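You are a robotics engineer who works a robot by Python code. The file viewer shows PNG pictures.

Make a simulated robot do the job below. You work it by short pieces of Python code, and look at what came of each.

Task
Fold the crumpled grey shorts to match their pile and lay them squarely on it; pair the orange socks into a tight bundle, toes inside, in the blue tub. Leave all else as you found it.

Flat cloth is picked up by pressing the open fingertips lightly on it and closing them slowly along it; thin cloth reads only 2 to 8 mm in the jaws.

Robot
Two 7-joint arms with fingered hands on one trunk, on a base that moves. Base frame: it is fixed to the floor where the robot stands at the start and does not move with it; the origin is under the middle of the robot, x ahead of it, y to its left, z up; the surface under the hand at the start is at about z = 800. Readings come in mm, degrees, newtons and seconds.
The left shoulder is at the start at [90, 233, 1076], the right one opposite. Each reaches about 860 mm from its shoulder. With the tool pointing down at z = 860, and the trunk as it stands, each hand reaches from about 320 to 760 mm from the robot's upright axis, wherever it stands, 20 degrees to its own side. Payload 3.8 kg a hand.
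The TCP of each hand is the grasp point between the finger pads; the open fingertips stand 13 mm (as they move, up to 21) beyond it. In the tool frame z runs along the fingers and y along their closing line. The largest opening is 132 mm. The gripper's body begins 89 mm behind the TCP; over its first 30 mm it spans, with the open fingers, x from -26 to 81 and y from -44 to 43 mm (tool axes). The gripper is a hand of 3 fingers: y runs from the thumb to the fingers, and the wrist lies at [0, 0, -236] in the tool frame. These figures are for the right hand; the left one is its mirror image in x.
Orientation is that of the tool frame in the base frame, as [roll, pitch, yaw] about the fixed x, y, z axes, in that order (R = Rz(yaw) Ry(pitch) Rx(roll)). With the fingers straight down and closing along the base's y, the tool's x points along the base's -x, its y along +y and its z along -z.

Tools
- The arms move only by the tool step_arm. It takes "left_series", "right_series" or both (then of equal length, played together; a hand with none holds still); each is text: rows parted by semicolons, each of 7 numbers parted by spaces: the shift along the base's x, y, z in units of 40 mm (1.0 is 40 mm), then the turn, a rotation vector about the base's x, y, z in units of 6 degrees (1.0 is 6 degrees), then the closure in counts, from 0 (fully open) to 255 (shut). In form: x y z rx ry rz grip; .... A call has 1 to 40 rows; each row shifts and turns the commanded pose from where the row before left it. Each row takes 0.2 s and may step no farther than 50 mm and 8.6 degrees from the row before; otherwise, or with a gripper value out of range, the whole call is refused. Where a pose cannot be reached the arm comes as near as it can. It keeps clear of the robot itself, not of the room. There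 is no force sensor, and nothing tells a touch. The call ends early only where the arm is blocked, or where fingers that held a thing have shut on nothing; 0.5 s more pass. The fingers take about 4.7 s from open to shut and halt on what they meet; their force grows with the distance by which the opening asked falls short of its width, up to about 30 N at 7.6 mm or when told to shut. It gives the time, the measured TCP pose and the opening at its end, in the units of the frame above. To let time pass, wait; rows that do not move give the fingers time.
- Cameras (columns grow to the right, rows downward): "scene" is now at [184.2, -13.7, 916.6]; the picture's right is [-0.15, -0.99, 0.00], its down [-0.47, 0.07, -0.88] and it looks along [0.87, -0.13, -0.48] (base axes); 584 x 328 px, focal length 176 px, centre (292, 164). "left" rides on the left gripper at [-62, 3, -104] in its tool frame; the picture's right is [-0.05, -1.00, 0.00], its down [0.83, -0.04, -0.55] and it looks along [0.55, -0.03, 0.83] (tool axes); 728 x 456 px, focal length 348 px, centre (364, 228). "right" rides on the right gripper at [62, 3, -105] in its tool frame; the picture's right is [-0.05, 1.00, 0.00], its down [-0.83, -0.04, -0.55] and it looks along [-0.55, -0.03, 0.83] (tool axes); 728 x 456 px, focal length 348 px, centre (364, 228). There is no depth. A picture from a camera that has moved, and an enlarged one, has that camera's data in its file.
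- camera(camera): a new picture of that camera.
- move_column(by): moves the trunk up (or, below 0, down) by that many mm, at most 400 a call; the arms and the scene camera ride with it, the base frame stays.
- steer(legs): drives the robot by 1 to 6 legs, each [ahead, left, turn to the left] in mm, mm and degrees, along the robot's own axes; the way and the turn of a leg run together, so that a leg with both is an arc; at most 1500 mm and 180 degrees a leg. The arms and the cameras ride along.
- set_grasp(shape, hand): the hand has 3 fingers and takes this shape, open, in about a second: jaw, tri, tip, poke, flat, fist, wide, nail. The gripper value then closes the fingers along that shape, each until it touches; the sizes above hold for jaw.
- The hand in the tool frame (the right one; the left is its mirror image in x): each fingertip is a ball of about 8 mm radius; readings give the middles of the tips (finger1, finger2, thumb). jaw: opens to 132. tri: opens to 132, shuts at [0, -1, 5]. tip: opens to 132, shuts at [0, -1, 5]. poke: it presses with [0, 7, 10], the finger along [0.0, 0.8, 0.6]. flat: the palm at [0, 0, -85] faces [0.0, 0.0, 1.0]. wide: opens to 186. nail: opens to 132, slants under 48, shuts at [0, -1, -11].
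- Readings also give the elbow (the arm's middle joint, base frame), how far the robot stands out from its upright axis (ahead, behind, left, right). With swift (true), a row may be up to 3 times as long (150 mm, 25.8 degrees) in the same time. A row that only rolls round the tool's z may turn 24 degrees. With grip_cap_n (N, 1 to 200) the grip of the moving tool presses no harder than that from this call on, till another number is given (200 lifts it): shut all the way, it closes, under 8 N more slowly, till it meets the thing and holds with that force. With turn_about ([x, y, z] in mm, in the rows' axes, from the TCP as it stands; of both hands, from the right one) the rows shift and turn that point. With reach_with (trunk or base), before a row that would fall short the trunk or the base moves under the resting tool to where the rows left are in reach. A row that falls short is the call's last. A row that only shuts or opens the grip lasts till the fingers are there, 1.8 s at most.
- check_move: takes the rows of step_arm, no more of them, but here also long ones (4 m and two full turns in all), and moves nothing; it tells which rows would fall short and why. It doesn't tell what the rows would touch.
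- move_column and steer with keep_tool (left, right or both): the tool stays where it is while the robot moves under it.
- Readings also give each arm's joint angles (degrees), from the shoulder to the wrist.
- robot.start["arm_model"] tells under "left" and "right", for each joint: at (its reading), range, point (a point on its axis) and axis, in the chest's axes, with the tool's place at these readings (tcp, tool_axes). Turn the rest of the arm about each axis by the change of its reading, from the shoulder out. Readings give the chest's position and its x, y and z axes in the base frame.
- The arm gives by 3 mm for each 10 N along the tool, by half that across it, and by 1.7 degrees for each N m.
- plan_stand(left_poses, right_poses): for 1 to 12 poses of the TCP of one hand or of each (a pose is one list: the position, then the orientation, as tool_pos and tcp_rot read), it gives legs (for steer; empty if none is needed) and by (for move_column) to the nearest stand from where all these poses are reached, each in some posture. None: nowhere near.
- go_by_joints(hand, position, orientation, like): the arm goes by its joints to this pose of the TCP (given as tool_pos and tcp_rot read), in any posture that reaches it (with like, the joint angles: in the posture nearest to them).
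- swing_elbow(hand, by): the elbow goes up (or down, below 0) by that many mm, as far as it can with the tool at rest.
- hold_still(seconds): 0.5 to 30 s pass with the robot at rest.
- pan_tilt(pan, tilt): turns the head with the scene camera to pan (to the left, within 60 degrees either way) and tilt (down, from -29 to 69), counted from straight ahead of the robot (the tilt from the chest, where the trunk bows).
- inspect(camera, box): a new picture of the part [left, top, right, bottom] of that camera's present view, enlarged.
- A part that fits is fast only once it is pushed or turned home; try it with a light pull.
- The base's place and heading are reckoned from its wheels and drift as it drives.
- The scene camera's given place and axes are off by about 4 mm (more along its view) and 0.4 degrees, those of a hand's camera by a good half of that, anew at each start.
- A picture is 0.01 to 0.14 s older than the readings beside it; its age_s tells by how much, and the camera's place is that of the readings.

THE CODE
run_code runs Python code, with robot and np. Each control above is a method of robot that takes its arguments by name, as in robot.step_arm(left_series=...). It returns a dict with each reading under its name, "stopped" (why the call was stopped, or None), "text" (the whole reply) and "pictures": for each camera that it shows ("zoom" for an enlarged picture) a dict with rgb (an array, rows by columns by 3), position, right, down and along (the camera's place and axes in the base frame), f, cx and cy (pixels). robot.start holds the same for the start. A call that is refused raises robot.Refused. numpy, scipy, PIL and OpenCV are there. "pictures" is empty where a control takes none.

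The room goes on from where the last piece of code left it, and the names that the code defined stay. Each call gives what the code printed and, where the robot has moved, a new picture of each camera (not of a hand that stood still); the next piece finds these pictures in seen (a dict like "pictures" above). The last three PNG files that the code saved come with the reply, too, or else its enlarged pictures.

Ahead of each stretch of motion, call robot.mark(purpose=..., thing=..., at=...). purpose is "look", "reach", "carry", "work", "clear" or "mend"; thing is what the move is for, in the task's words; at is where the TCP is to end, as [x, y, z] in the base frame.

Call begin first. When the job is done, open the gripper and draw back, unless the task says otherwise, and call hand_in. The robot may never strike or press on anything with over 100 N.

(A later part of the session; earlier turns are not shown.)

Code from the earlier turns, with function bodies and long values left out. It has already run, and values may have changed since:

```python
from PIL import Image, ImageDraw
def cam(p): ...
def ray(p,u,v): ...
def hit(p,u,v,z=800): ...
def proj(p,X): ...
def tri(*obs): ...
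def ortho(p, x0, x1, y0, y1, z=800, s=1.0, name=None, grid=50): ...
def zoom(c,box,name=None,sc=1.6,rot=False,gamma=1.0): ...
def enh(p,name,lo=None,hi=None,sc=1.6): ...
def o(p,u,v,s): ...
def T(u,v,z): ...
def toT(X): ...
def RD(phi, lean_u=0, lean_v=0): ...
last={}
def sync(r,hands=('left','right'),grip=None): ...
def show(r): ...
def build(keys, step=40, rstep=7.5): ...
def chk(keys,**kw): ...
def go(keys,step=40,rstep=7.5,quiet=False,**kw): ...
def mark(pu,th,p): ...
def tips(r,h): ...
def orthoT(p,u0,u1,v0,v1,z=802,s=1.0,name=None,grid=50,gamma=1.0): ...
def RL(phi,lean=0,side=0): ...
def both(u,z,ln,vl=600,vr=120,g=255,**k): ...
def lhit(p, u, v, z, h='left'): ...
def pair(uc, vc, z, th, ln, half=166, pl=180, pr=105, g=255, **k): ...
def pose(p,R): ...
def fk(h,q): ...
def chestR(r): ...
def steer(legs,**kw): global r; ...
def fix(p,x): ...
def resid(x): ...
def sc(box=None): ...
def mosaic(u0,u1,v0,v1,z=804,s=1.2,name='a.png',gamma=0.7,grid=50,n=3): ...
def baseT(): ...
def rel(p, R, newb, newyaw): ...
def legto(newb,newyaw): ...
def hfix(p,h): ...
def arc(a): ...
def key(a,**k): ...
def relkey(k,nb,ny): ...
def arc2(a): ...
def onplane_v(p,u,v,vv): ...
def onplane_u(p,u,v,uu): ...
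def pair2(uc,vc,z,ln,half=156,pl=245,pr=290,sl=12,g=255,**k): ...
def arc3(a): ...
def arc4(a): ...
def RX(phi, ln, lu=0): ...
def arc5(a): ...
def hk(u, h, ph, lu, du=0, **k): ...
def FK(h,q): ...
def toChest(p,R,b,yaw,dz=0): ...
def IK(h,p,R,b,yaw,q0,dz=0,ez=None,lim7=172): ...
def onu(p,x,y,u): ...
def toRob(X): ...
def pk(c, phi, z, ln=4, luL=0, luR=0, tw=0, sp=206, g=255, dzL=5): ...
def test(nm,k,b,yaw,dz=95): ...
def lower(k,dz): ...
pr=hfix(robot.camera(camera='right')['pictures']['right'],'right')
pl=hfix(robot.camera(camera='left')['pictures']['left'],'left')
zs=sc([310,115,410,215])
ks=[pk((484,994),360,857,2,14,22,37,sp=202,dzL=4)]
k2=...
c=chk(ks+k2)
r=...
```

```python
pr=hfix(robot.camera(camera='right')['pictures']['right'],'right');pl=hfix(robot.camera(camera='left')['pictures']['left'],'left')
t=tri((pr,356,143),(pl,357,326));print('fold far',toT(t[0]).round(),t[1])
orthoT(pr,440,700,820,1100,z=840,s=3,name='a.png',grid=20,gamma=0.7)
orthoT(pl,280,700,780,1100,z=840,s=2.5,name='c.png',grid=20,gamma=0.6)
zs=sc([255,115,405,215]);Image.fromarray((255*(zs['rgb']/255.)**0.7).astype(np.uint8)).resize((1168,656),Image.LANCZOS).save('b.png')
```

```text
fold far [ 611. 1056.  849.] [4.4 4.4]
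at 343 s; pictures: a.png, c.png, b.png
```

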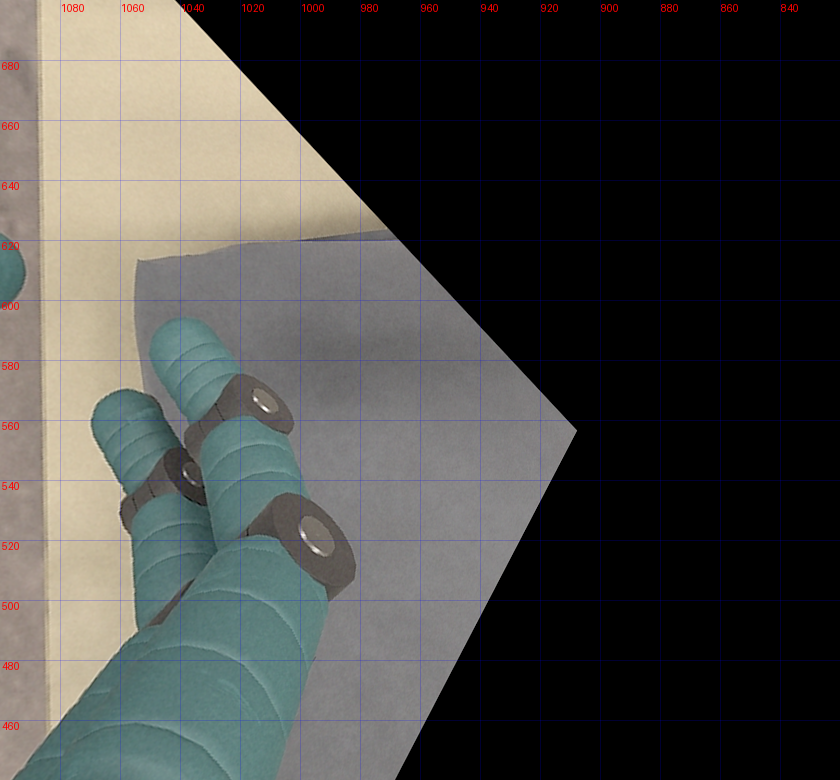

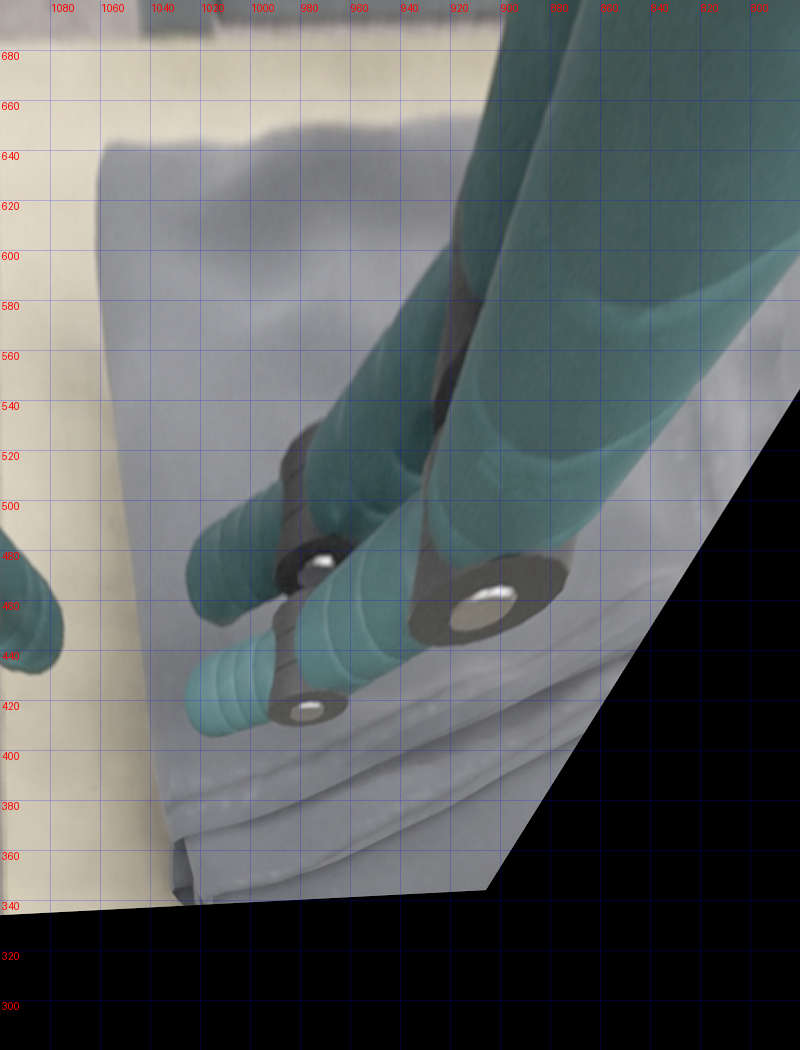

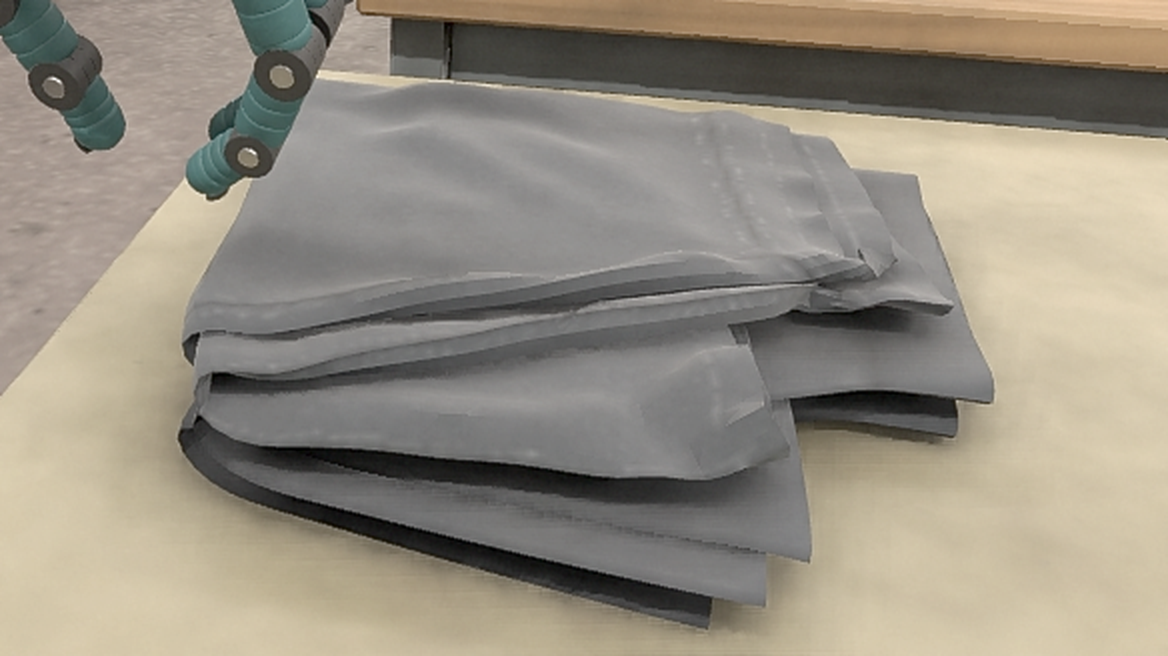

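```python
ks=[dict(right=(T(570,960,930),RX(298,-3,12),110),n=4),dict(right=(T(552,830,900),RX(270,0,0),100),n=6)]
c=chk(ks+[dict(right=(T(552,830,840),None,100)),dict(right=(T(548,785,840),RX(264,0,0),100))])
if 'every row is in reach' in c['text']:
    mark('mend','grey shorts',T(552,830,900));r=go(ks)
    pr=hfix(robot.camera(camera='right')['pictures']['right'],'right')
    orthoT(pr,380,680,700,1080,z=834,s=2.6,name='a.png',grid=20,gamma=0.7)
```

```text
14 rows: every row is in reach
right fingertips at the last pose, as now bent (base frame): [[947.0, 694.0, 835.0], [952.0, 717.0, 835.0], [991.0, 695.0, 836.0]]
t 345.7 stopped None base [303.0, 830.6, 27.9] chest [289.0, 824.7, 1179.6]
left T [ 378.7 1041.9  919.2] err [-0.3 -0.   0.2] 0.2 w 25.3 tips [[-11.0, 21.3, 5.4], [11.5, 21.1, 4.9], [0.1, -21.8, 4.2]] q [108.8, 10.2, -98.1, 58.1, -82.5, 63.5, 125.0]
right T [552.1 830.9 900.6] err [0.3 0.9 0.6] 0.4 w 78.1 tips [[12.5, 48.0, 4.8], [-12.6, 48.5, 4.1], [-0.4, -48.6, 3.7]] q [80.6, 64.1, -77.0, 65.0, 95.4, -79.5, -126.6]
at 346 s; pictures: scene, right, a.png
```

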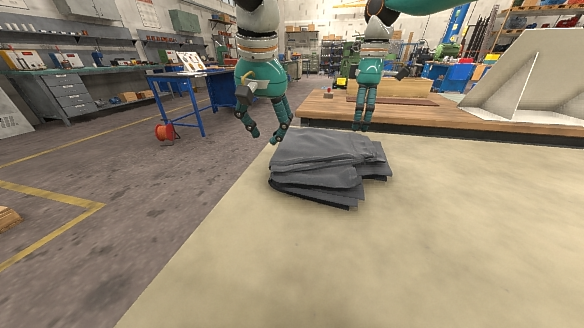

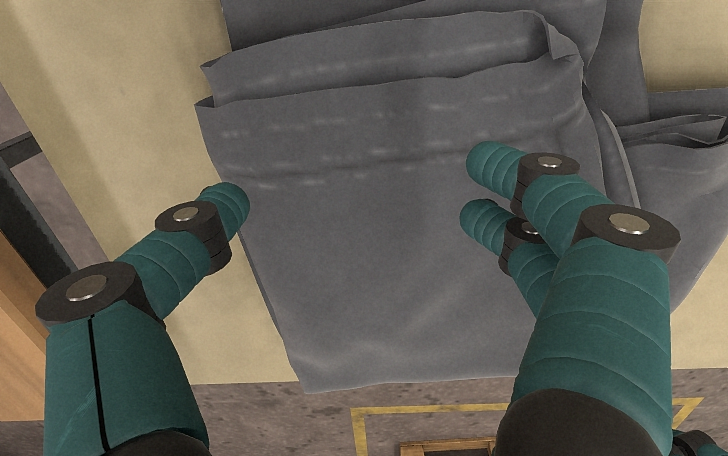

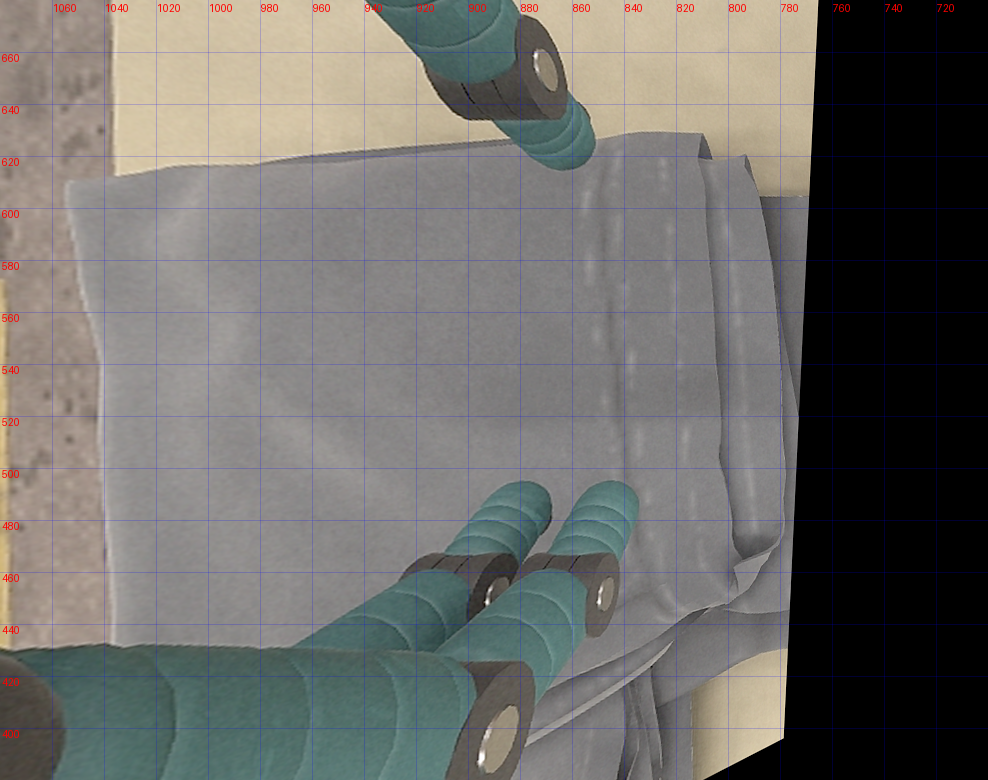

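```python
for nm,a,b in [('outer far',(788,127),(196,105)),('inner far',(829,136),(201,66)),('outer near',(860,250),(578,57))]:
    t=tri(o(zs,*a,2),(pr,*b));print(nm,toT(t[0]).round(),t[1])
mark('mend','grey shorts',T(548,826,836))
r=go([dict(right=(T(548,826,850),RX(270,0,0),100),n=3),dict(right=(T(548,826,836),None,100),n=3)])
zoom('scene',[320,110,410,190],'b.png',2.0,gamma=0.7)
```

```text
outer far [627. 809. 835.] [0.7 0.7]
inner far [619. 792. 835.] [1.6 1.6]
outer near [461. 797. 852.] [2.7 2.7]
t 347.4 stopped None base [303.0, 830.6, 27.9] chest [286.8, 824.1, 1180.4]
left T [ 377.1 1041.3  918.2] err [-1.9 -0.4 -0.8] 0.2 w 25.3 tips [[-11.0, 21.3, 5.4], [11.5, 21.1, 4.9], [0.1, -21.8, 4.2]] q [108.3, 9.9, -98.2, 57.6, -82.4, 63.4, 124.7]
right T [549.1 826.7 844.2] err [1.2 0.6 8.2] 0.3 w 79.0 tips [[11.8, 48.4, 5.1], [-11.9, 49.3, 4.9], [-0.4, -48.6, 3.7]] q [76.1, 60.9, -78.9, 61.8, 95.0, -73.6, -127.7]
at 347 s; pictures: scene, right, b.png
```

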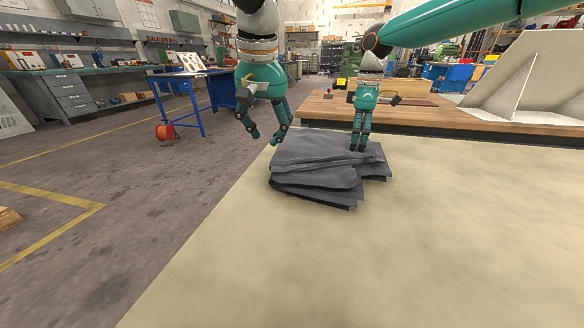

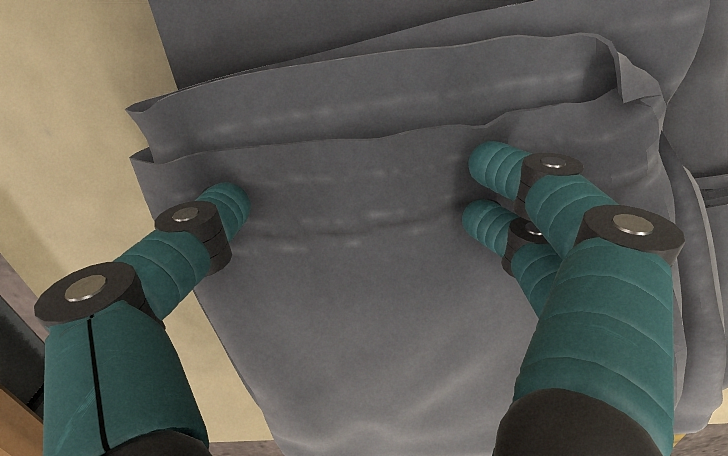

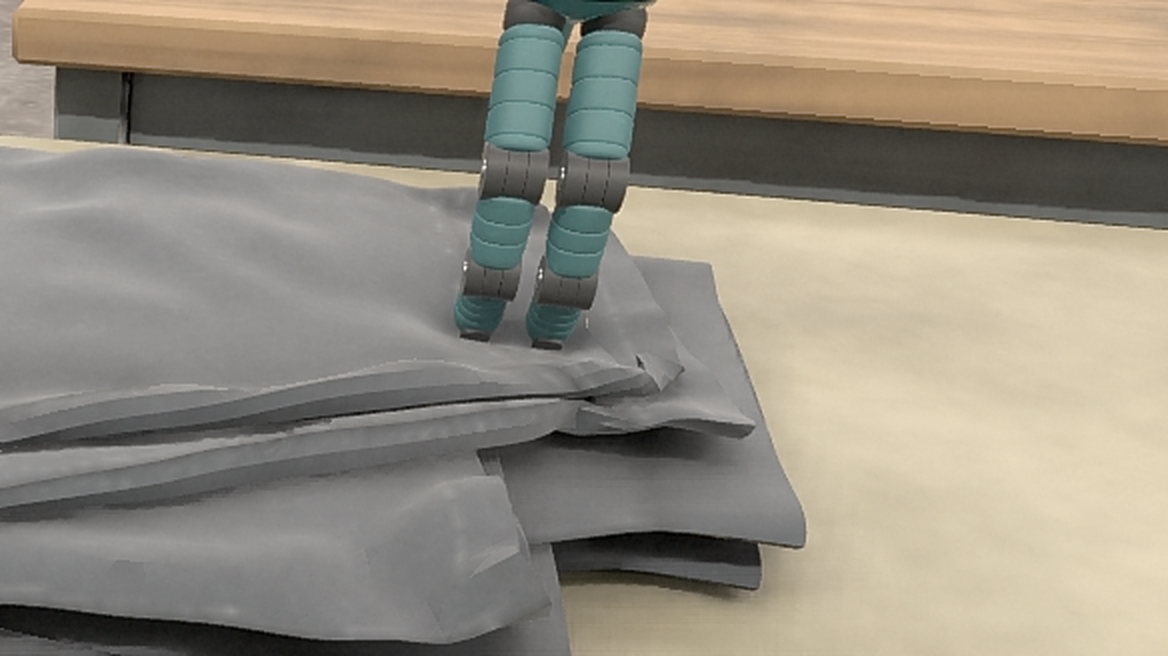

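```python
mark('mend','grey shorts',T(540,805,841))
r=go([dict(right=(T(548,826,842.5),RX(270,2,0),100),n=2),dict(right=(T(540,805,841),RX(268,2,0),100),n=5)])
pr=hfix(robot.camera(camera='right')['pictures']['right'],'right')
zoom('scene',[255,115,405,215],'b.png',2.0,gamma=0.7)
mosaic(250,700,650,1120,z=836,s=2,name='a.png')
```

```text
t 349.4 stopped None base [303.0, 830.6, 27.9] chest [288.2, 824.9, 1180.0]
left T [ 378.3 1042.   918.9] err [-0.7  0.1 -0.1] 0.2 w 25.3 tips [[-11.0, 21.3, 5.4], [11.5, 21.1, 4.9], [0.1, -21.8, 4.2]] q [108.5, 10.1, -98.1, 57.9, -82.5, 63.5, 124.9]
right T [541.6 809.5 845.2] err [2.3 4.2 4.2] 1.1 w 80.2 tips [[12.2, 48.3, 5.2], [-12.0, 47.8, 4.9], [0.7, -50.2, 3.7]] q [74.6, 64.5, -78.0, 66.0, 95.7, -73.6, -126.1]
at 349 s; pictures: scene, right, b.png, a.png
```

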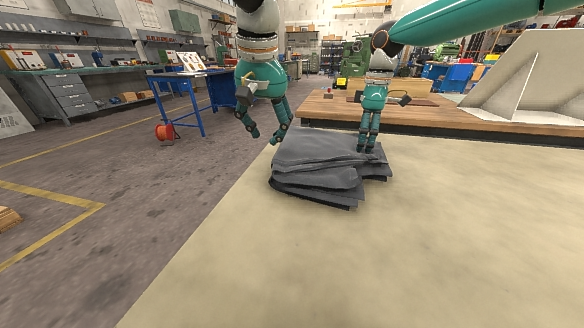

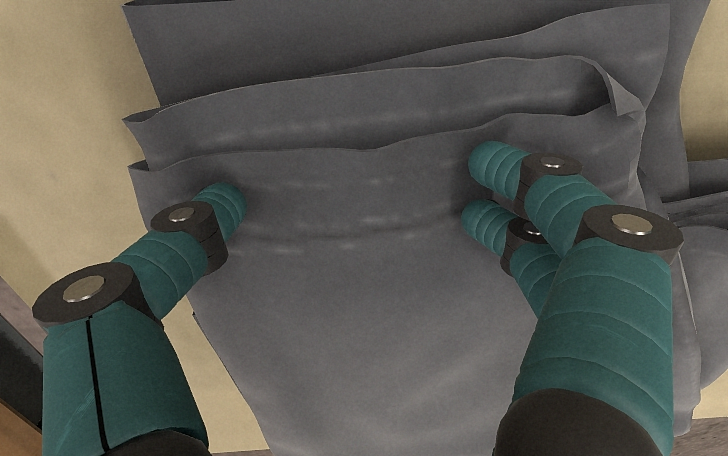

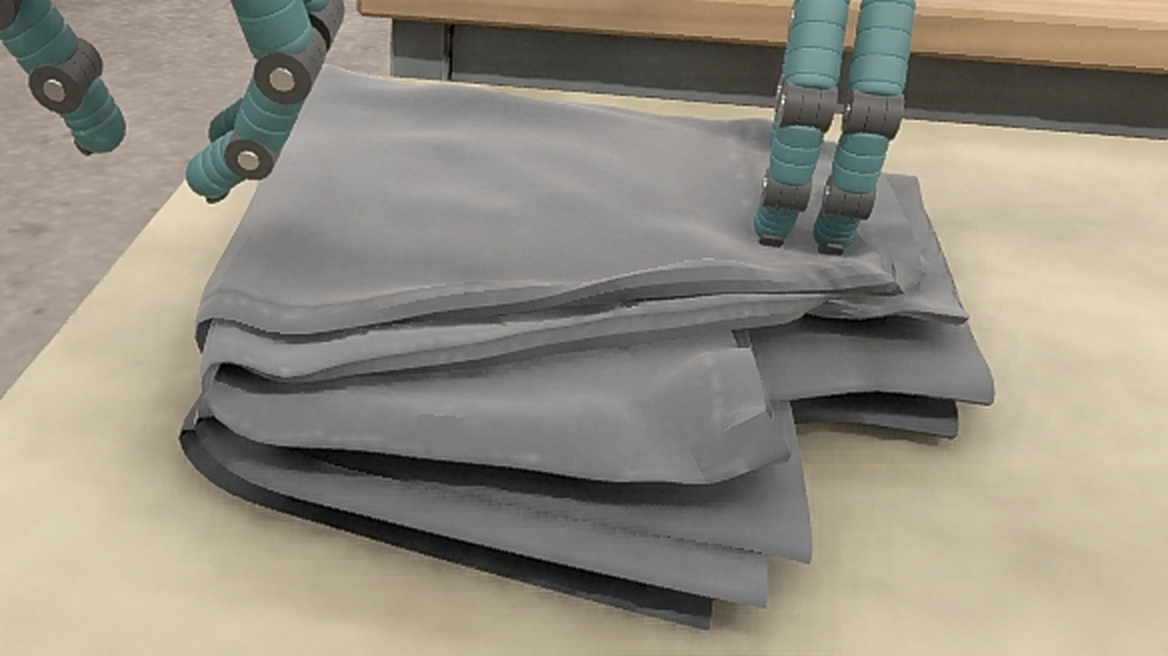

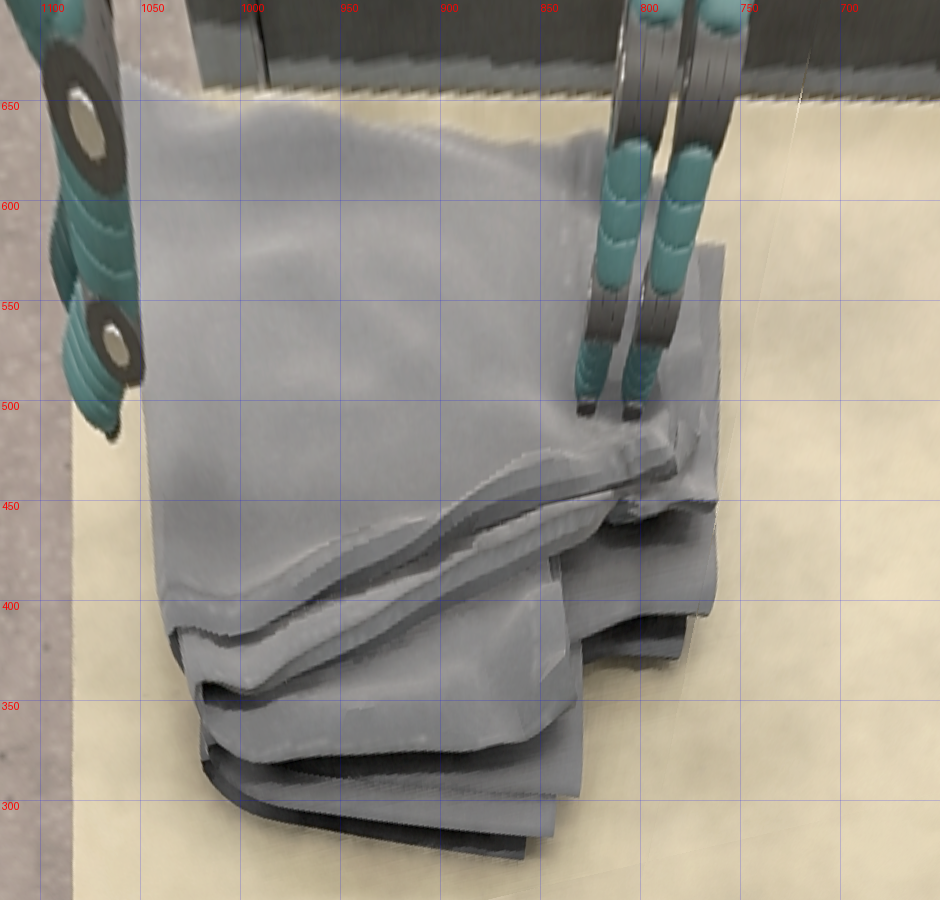

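```python
print([toT(hit(pr,x,y,z)).round() for x,y,z in[(123,5,826),(123,119,834),(130,167,835),(668,5,832)]])
mark('mend','grey shorts',T(537,784,843))
r=go([dict(right=(T(539,803,843),RX(268,2,0),100),n=1),dict(right=(T(537,784,843),RX(266,2,0),100),n=5)])
pr=hfix(robot.camera(camera='right')['pictures']['right'],'right')
zoom('scene',[255,115,405,215],'b.png',2.0,gamma=0.7)
zoom('left',[150,0,450,380],'c.png',1.5,gamma=0.7)
```

```text
[array([603., 746., 826.]), array([613., 777., 834.]), array([618., 793., 835.]), array([445., 759., 832.])]
t 351.1 stopped None base [303.0, 830.6, 27.9] chest [288.2, 824.7, 1179.9]
left T [ 378.3 1041.8  919.1] err [-0.7 -0.1  0.1] 0.2 w 25.3 tips [[-11.0, 21.3, 5.4], [11.5, 21.1, 4.9], [0.1, -21.8, 4.2]] q [108.6, 10.1, -98.1, 57.9, -82.5, 63.5, 124.9]
right T [537.5 787.4 846. ] err [1.  3.3 3. ] 0.5 w 80.6 tips [[11.9, 48.6, 5.9], [-12.0, 47.8, 4.9], [-0.2, -48.0, 3.5]] q [73.1, 67.9, -77.4, 69.1, 96.4, -73.3, -124.4]
at 352 s; pictures: scene, right, b.png, c.png
```

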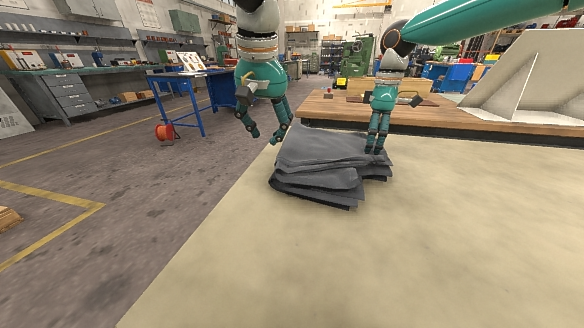

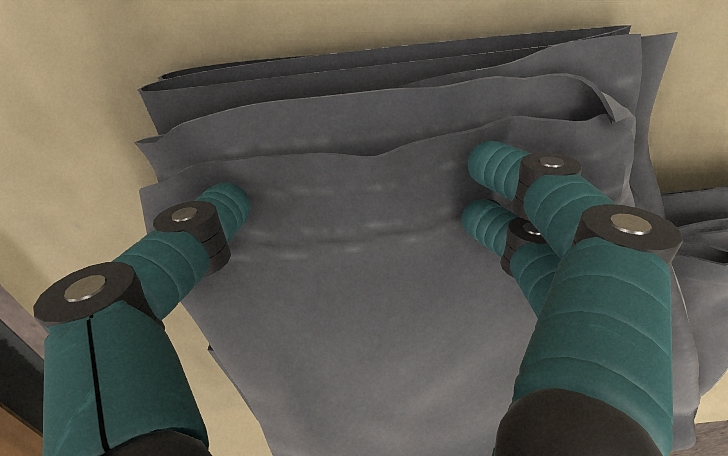

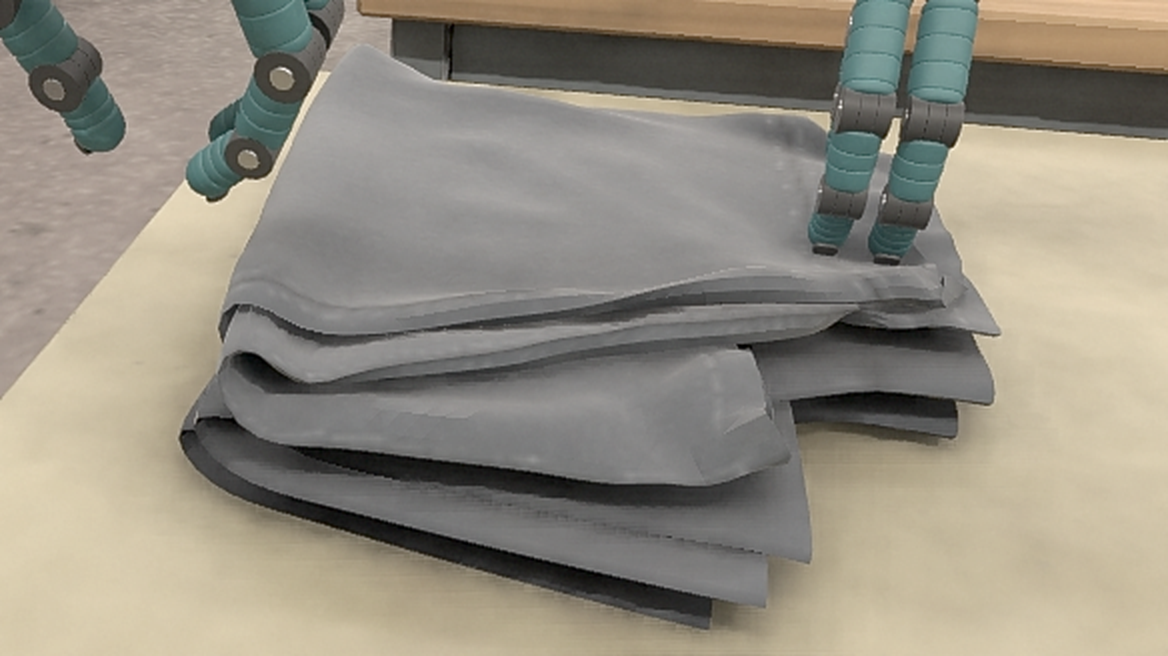

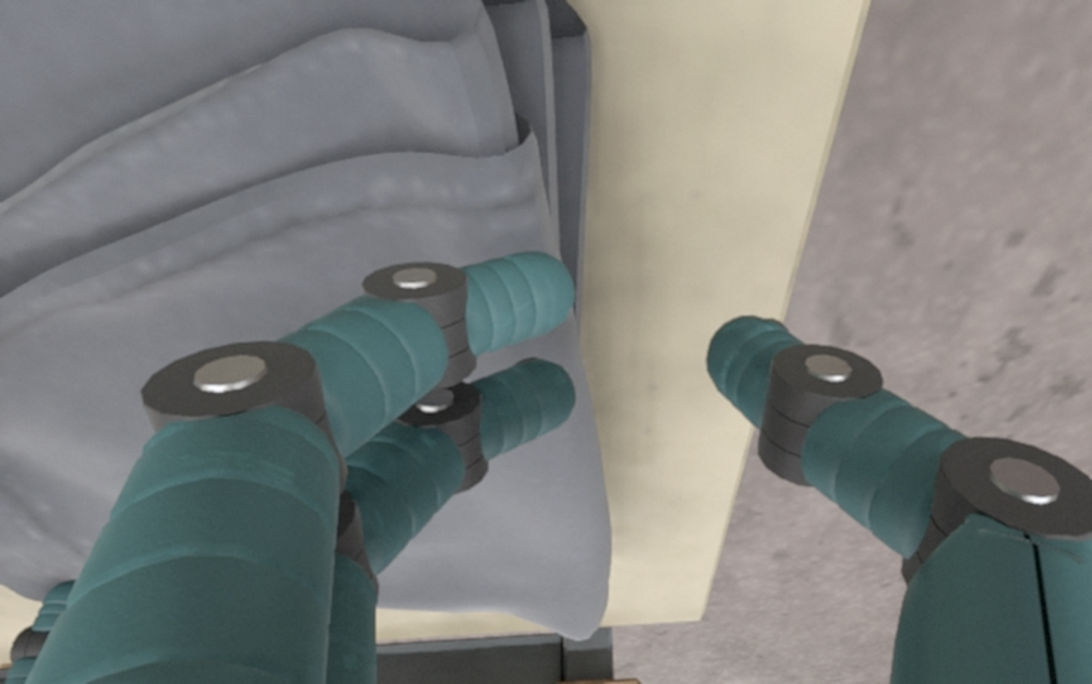

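```python
mark('clear','grey shorts',T(520,790,960))
r=go([dict(right=(T(538,787,862),RX(266,2,0),100),n=2),dict(right=(T(505,790,985),RX(268,0,0),100),n=4)])
pr=hfix(robot.camera(camera='right')['pictures']['right'],'right');pl=hfix(robot.camera(camera='left')['pictures']['left'],'left')
zs=sc([255,115,405,215]);Image.fromarray((255*(zs['rgb']/255.)**0.7).astype(np.uint8)).resize((1168,656),Image.LANCZOS).save('b.png')
orthoT(pr,280,680,700,1100,z=836,s=2.4,name='a.png',grid=20,gamma=0.7)
Image.fromarray(pl['rgb'].astype(np.uint8)).save('c.png')
```

```text
t 353.2 stopped None base [302.9, 830.6, 27.9] chest [288.5, 824.5, 1179.7]
left T [ 378.5 1041.7  919. ] err [-0.5 -0.2  0. ] 0.2 w 25.3 tips [[-11.0, 21.3, 5.4], [11.5, 21.1, 4.9], [0.1, -21.8, 4.2]] q [108.6, 10.1, -98.1, 58.0, -82.5, 63.5, 124.9]
right T [504.9 790.2 985.4] err [-0.1  0.2  0.4] 0.3 w 80.6 tips [[13.0, 48.0, 4.7], [-12.0, 47.8, 4.9], [0.6, -50.9, 3.4]] q [84.3, 78.9, -73.7, 85.6, 98.4, -86.2, -116.8]
at 353 s; pictures: scene, right, b.png, a.png, c.png
```

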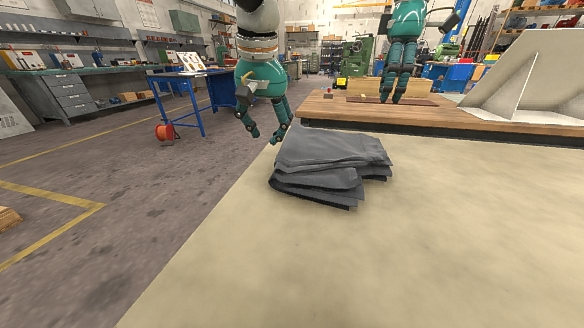

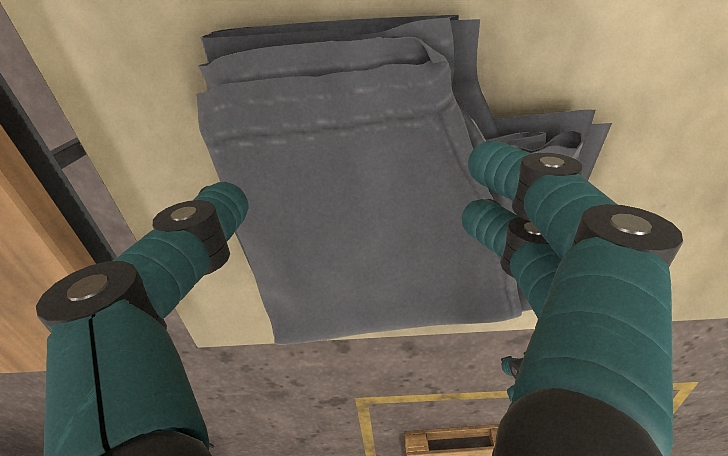

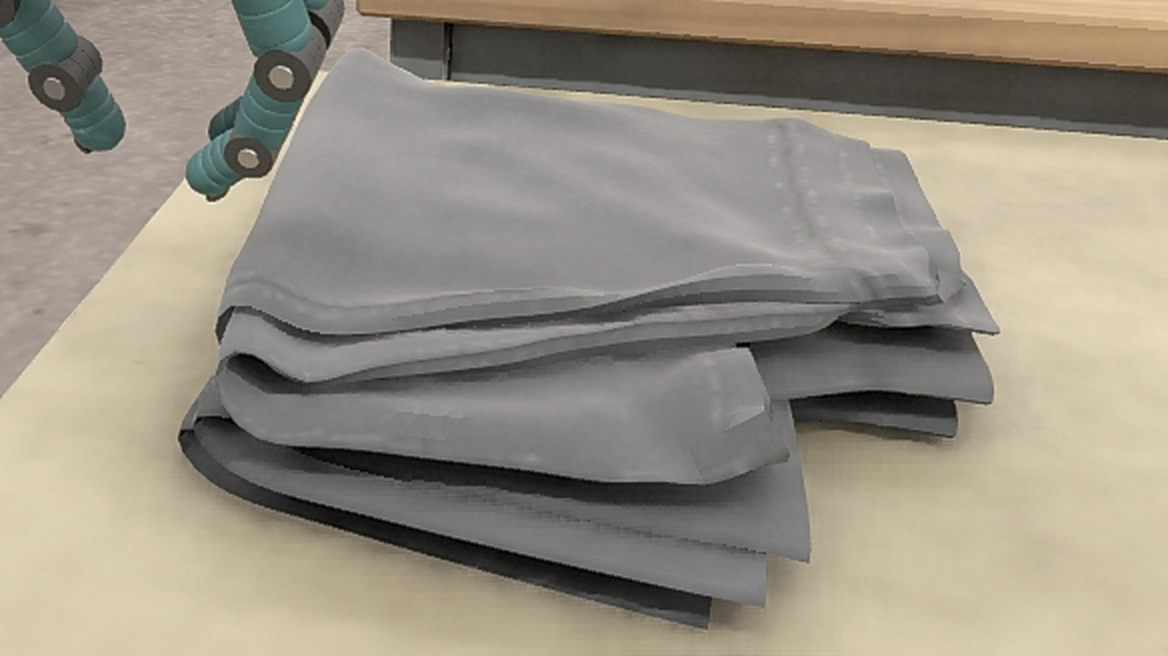

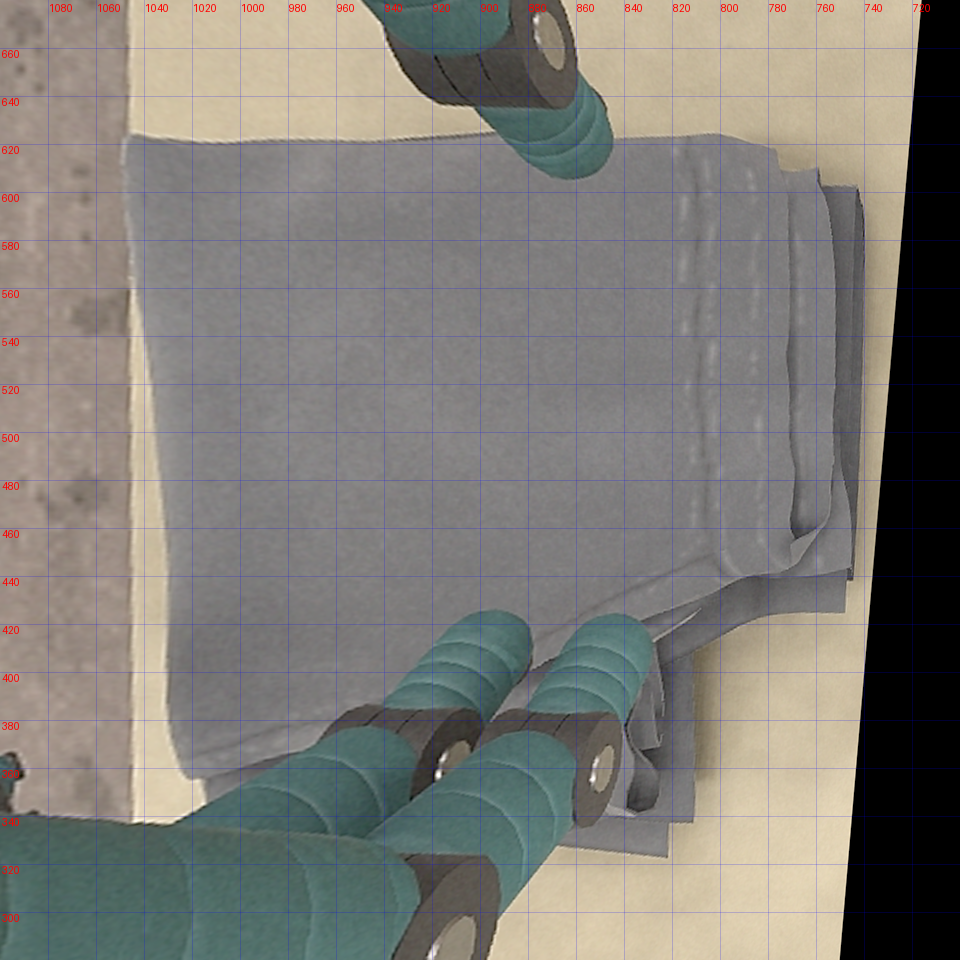

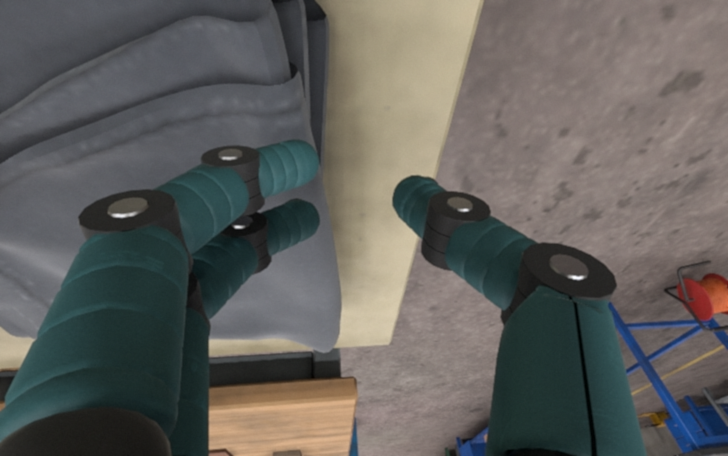

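```python
for nm,ob in [('fold far',[o(zs,355,48,2),(pr,276,343),(pl,327,351)]),('fold near',[o(zs,228,306,2),(pr,520,316),(pl,296,76)]),('outer far',[o(zs,868,142,2),(pr,197,94)]),('inner far',[o(zs,903,150,2),(pr,199,66)]),('waist near',[o(zs,999,332,2),(pr,451,19)]),('pile waist near',[o(zs,992,402,2),(pr,480,20)]),('pile hem',[o(zs,810,560,2),(pr,594,110)]),('hem',[o(zs,790,455,2),(pr,581,134)])]:
    t=tri(*ob);print(nm,toT(t[0]).round(),t[1])
```

```text
fold far [ 615. 1027.  863.] [2.1 9.6 8.4]
fold near [ 364. 1015.  851.] [4.5 6.2 2.5]
outer far [616. 775. 836.] [2.5 2.5]
inner far [610. 759. 835.] [1.2 1.2]
waist near [443. 749. 834.] [2.3 2.3]
pile waist near [420. 752. 818.] [2.2 2.2]
pile hem [326. 821. 815.] [2.7 2.7]
hem [345. 830. 838.] [2.3 2.3]
at 353 s; pictures: none, as the robot has not moved
```

```python
RRp=RX(312,-6,24);RLp=RX(360,-6,14)
k1=[dict(right=(T(560,930,950),RX(292,-3,14),205),left=(T(395,1032,915),RLp,205),n=5),
    dict(right=(T(598,1020,895),RRp,205),left=(T(410,1022,895),RLp,205),n=4),
    dict(right=(T(598,1024,860),RRp,205),left=(T(410,1025,863),RLp,205),n=4),dict(right=(None,None,205),left=(None,None,205),n=2)]
k2=[dict(right=(T(596,1024,895),RRp,205),left=(T(408,1025,897),RLp,205),n=3),
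    dict(right=(T(480,850,990),RX(280,0,8),150),left=(T(300,1060,990),RX(330,0,5),150),n=6)]
c=chk(k1+k2)
if 'every row is in reach' in c['text']:
    mark('work','grey shorts',T(598,1024,860));r=go(k1)
    zoom('scene',[255,115,405,215],'a.png',2.0,gamma=0.7)
    mark('clear','grey shorts',T(480,850,990));r=go(k2)
    zs=sc([255,115,405,215]);Image.fromarray((255*(zs['rgb']/255.)**0.7).astype(np.uint8)).resize((1168,656),Image.LANCZOS).save('b.png')
```

```text
24 rows: every row is in reach
left fingertips at the last pose, as now bent (base frame): [[740.0, 998.0, 983.0], [759.0, 983.0, 985.0], [776.0, 1024.0, 987.0]]
right fingertips at the last pose, as now bent (base frame): [[865.0, 761.0, 978.0], [864.0, 785.0, 978.0], [961.0, 776.0, 993.0]]
t 356.5 stopped None base [303.0, 830.6, 27.9] chest [288.3, 824.1, 1180.3]
left T [ 409.6 1023.9  863.8] err [-0.5 -1.   0.8] 0.2 w 25.4 tips [[-12.1, 19.8, 5.0], [11.5, 21.1, 4.9], [0.1, -21.8, 4.2]] q [101.8, -4.0, -98.3, 34.1, -82.0, 62.7, 114.6]
right T [ 597.2 1024.9  859.5] err [-0.7  1.  -0.5] 0.3 w 24.6 tips [[11.8, 20.0, 5.7], [-12.0, 20.1, 5.3], [0.5, -22.3, 3.9]] q [84.8, 35.3, -84.3, 45.4, 68.4, -59.5, -149.1]
t 359.3 stopped None base [302.9, 830.6, 27.9] chest [288.3, 824.1, 1180.5]
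left T [ 299.2 1059.6  989.7] err [-0.9 -0.3 -0.3] 0.1 w 53.8 tips [[-11.8, 35.3, 4.5], [12.1, 34.3, 4.8], [0.9, -35.7, 3.3]] q [111.3, 25.6, -90.8, 75.2, -74.1, 74.4, 93.9]
right T [480.  850.4 989.7] err [ 0.   0.4 -0.3] 0.2 w 53.1 tips [[11.3, 34.9, 5.4], [-11.9, 35.5, 5.0], [-0.3, -35.8, 3.7]] q [88.7, 74.2, -76.3, 94.2, 90.9, -83.8, -114.3]
at 359 s; pictures: scene, right, left, a.png, b.png
```

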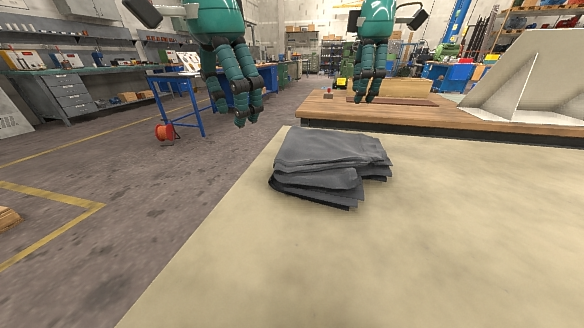

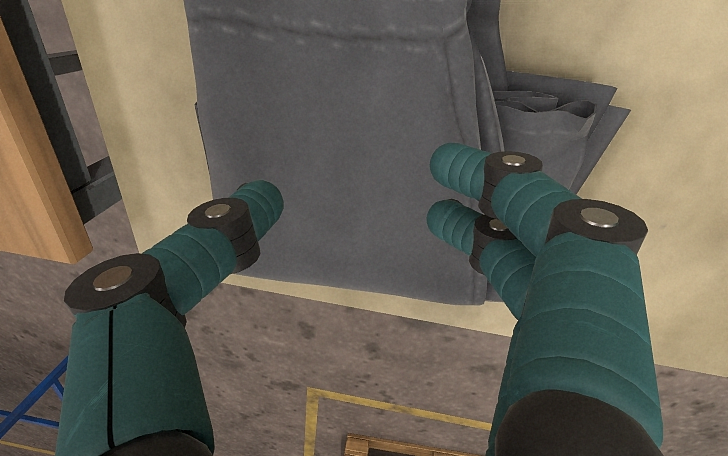

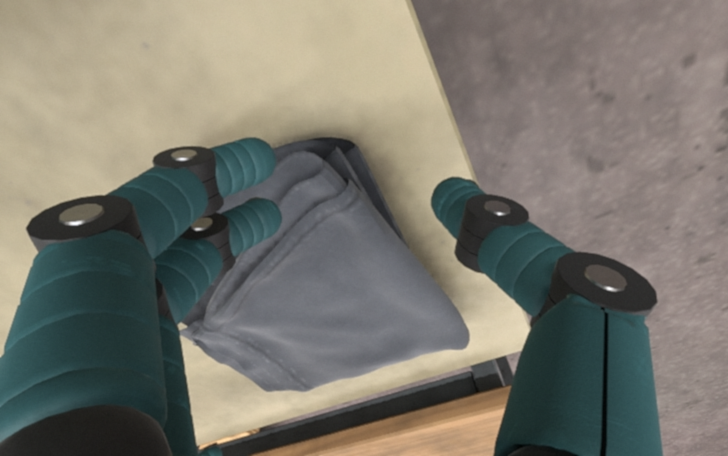

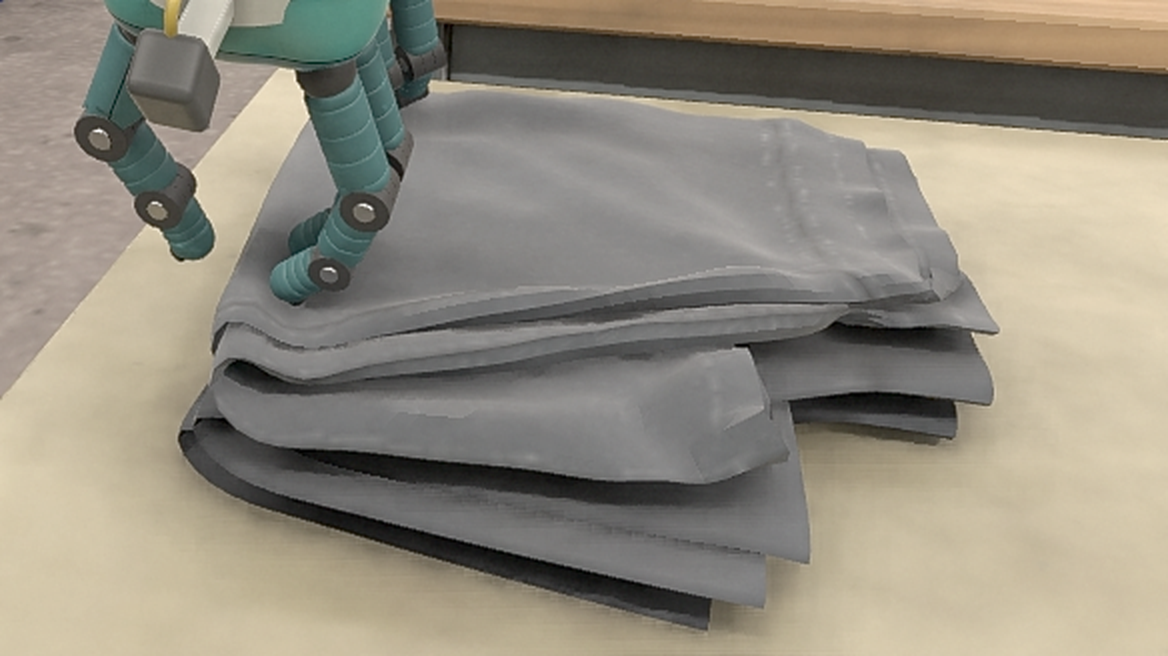

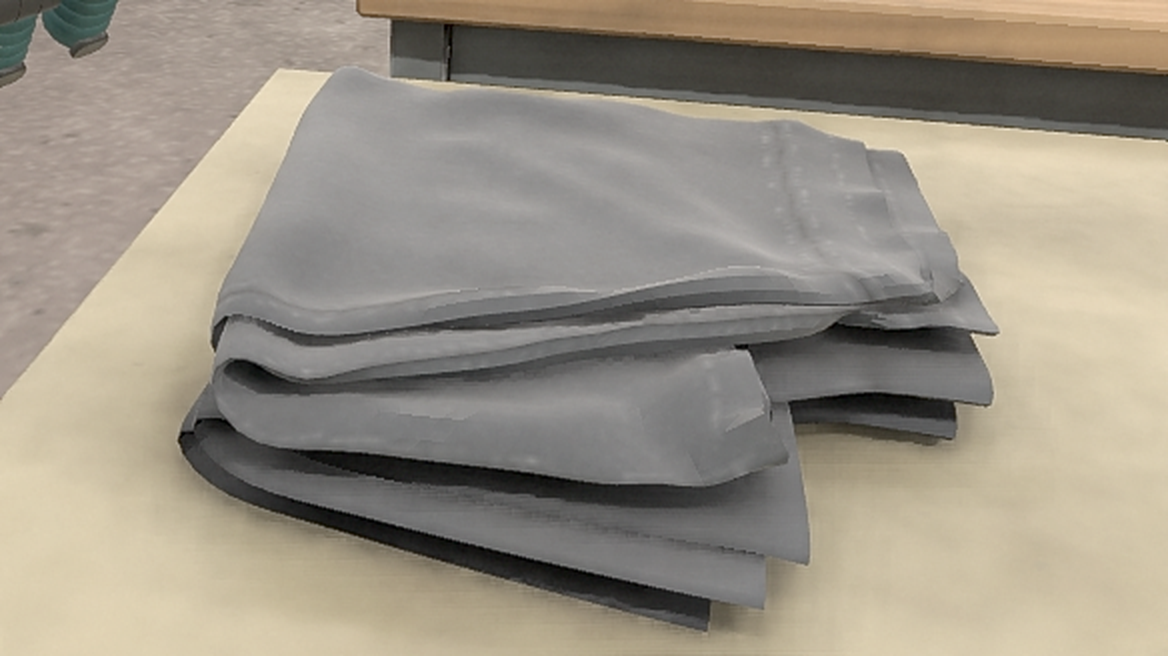

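```python
def RB(ah,lf,z):
    b,y=baseT();a=np.radians(y);return T(b[0]+ah*np.cos(a)-lf*np.sin(a),b[1]+ah*np.sin(a)+lf*np.cos(a),z)
b,y=baseT()
ks=[dict(left=(RB(480,80,1000),RD(y+190),160),right=(RB(480,-230,1000),RD(y+165),160)),
    dict(left=(RB(470,215,1000),RD(y+88),160),right=(RB(465,-120,1000),RD(y+88),160))]
c=chk(ks,rstep=8.4)
def leg2(b,y,newb,newyaw):
    d=np.array(newb,float)-b;dy=newyaw-y;a=np.radians(y+dy/2);h=np.radians(dy/2);k=h/np.sin(h) if abs(h)>1e-6 else 1
    return [float(k*(d[0]*np.cos(a)+d[1]*np.sin(a))),float(k*(-d[0]*np.sin(a)+d[1]*np.cos(a))),float(dy)]
legs=[leg2(b,y,(-260,700),10),leg2(np.array([-260,700.]),10,(-250,0),-25)];print(legs)
if 'every row is in reach' in c['text']:
    mark('reach','orange socks',T(250,-150,1000))
    r=go(ks,rstep=8.4)
    steer(legs)
    r=robot.pan_tilt(pan=0,tilt=36);last.update(r)
    zoom('scene',[0,0,584,328],'b.png',2.0)
    mosaic(-30,760,-520,120,z=805,s=1.4,name='a.png',gamma=0.9)
```

```text
26 rows: every row is in reach
left fingertips at the last pose, as now bent (base frame): [[654.0, 1244.0, 995.0], [644.0, 1266.0, 995.0], [585.0, 1224.0, 996.0]]
right fingertips at the last pose, as now bent (base frame): [[796.0, 968.0, 995.0], [806.0, 947.0, 994.0], [737.0, 927.0, 996.0]]
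[[-168.17367346656587, -60.61566909590195, -26.0], [102.87485570137986, -703.5948467653161, -35.0]]
t 365.5 stopped None base [303.0, 830.6, 27.9] chest [288.5, 824.1, 1180.3]
left T [ 123.4 1269.6 1000.3] err [-0.6 -1.   0.3] 0.0 w 49.8 tips [[-11.5, 33.2, 5.3], [11.6, 32.4, 4.7], [0.6, -34.5, 3.6]] q [94.1, 65.0, -76.8, 99.9, -80.8, 86.9, -127.2]
right T [ 315.9  996.9 1000.1] err [-0.8  0.3  0.1] 0.2 w 48.6 tips [[11.8, 32.2, 5.3], [-11.3, 32.3, 5.6], [0.1, -33.7, 4.3]] q [99.6, 52.9, -79.8, 97.4, 100.2, -85.5, 67.2]
t 373.5 stopped None base [57.1, 29.8, -35.2] chest [47.6, 37.0, 1180.5]
left T [ 257.6  -30.9 1000.2] err [0. 0. 0.] 0.0 w 49.8 tips [[-11.5, 33.2, 5.3], [11.6, 32.4, 4.7], [0.6, -34.5, 3.6]] q [94.2, 65.0, -76.8, 99.9, -80.8, 86.9, -127.2]
right T [ 103.1 -326.2 1000.2] err [0. 0. 0.] 0.0 w 48.6 tips [[11.8, 32.2, 5.3], [-11.3, 32.3, 5.6], [0.1, -33.7, 4.3]] q [99.6, 52.8, -79.8, 97.3, 100.1, -85.5, 67.0]
base T [-261.   -7.    0.] -27.1
at 375 s; pictures: scene, right, left, b.png, a.png
```

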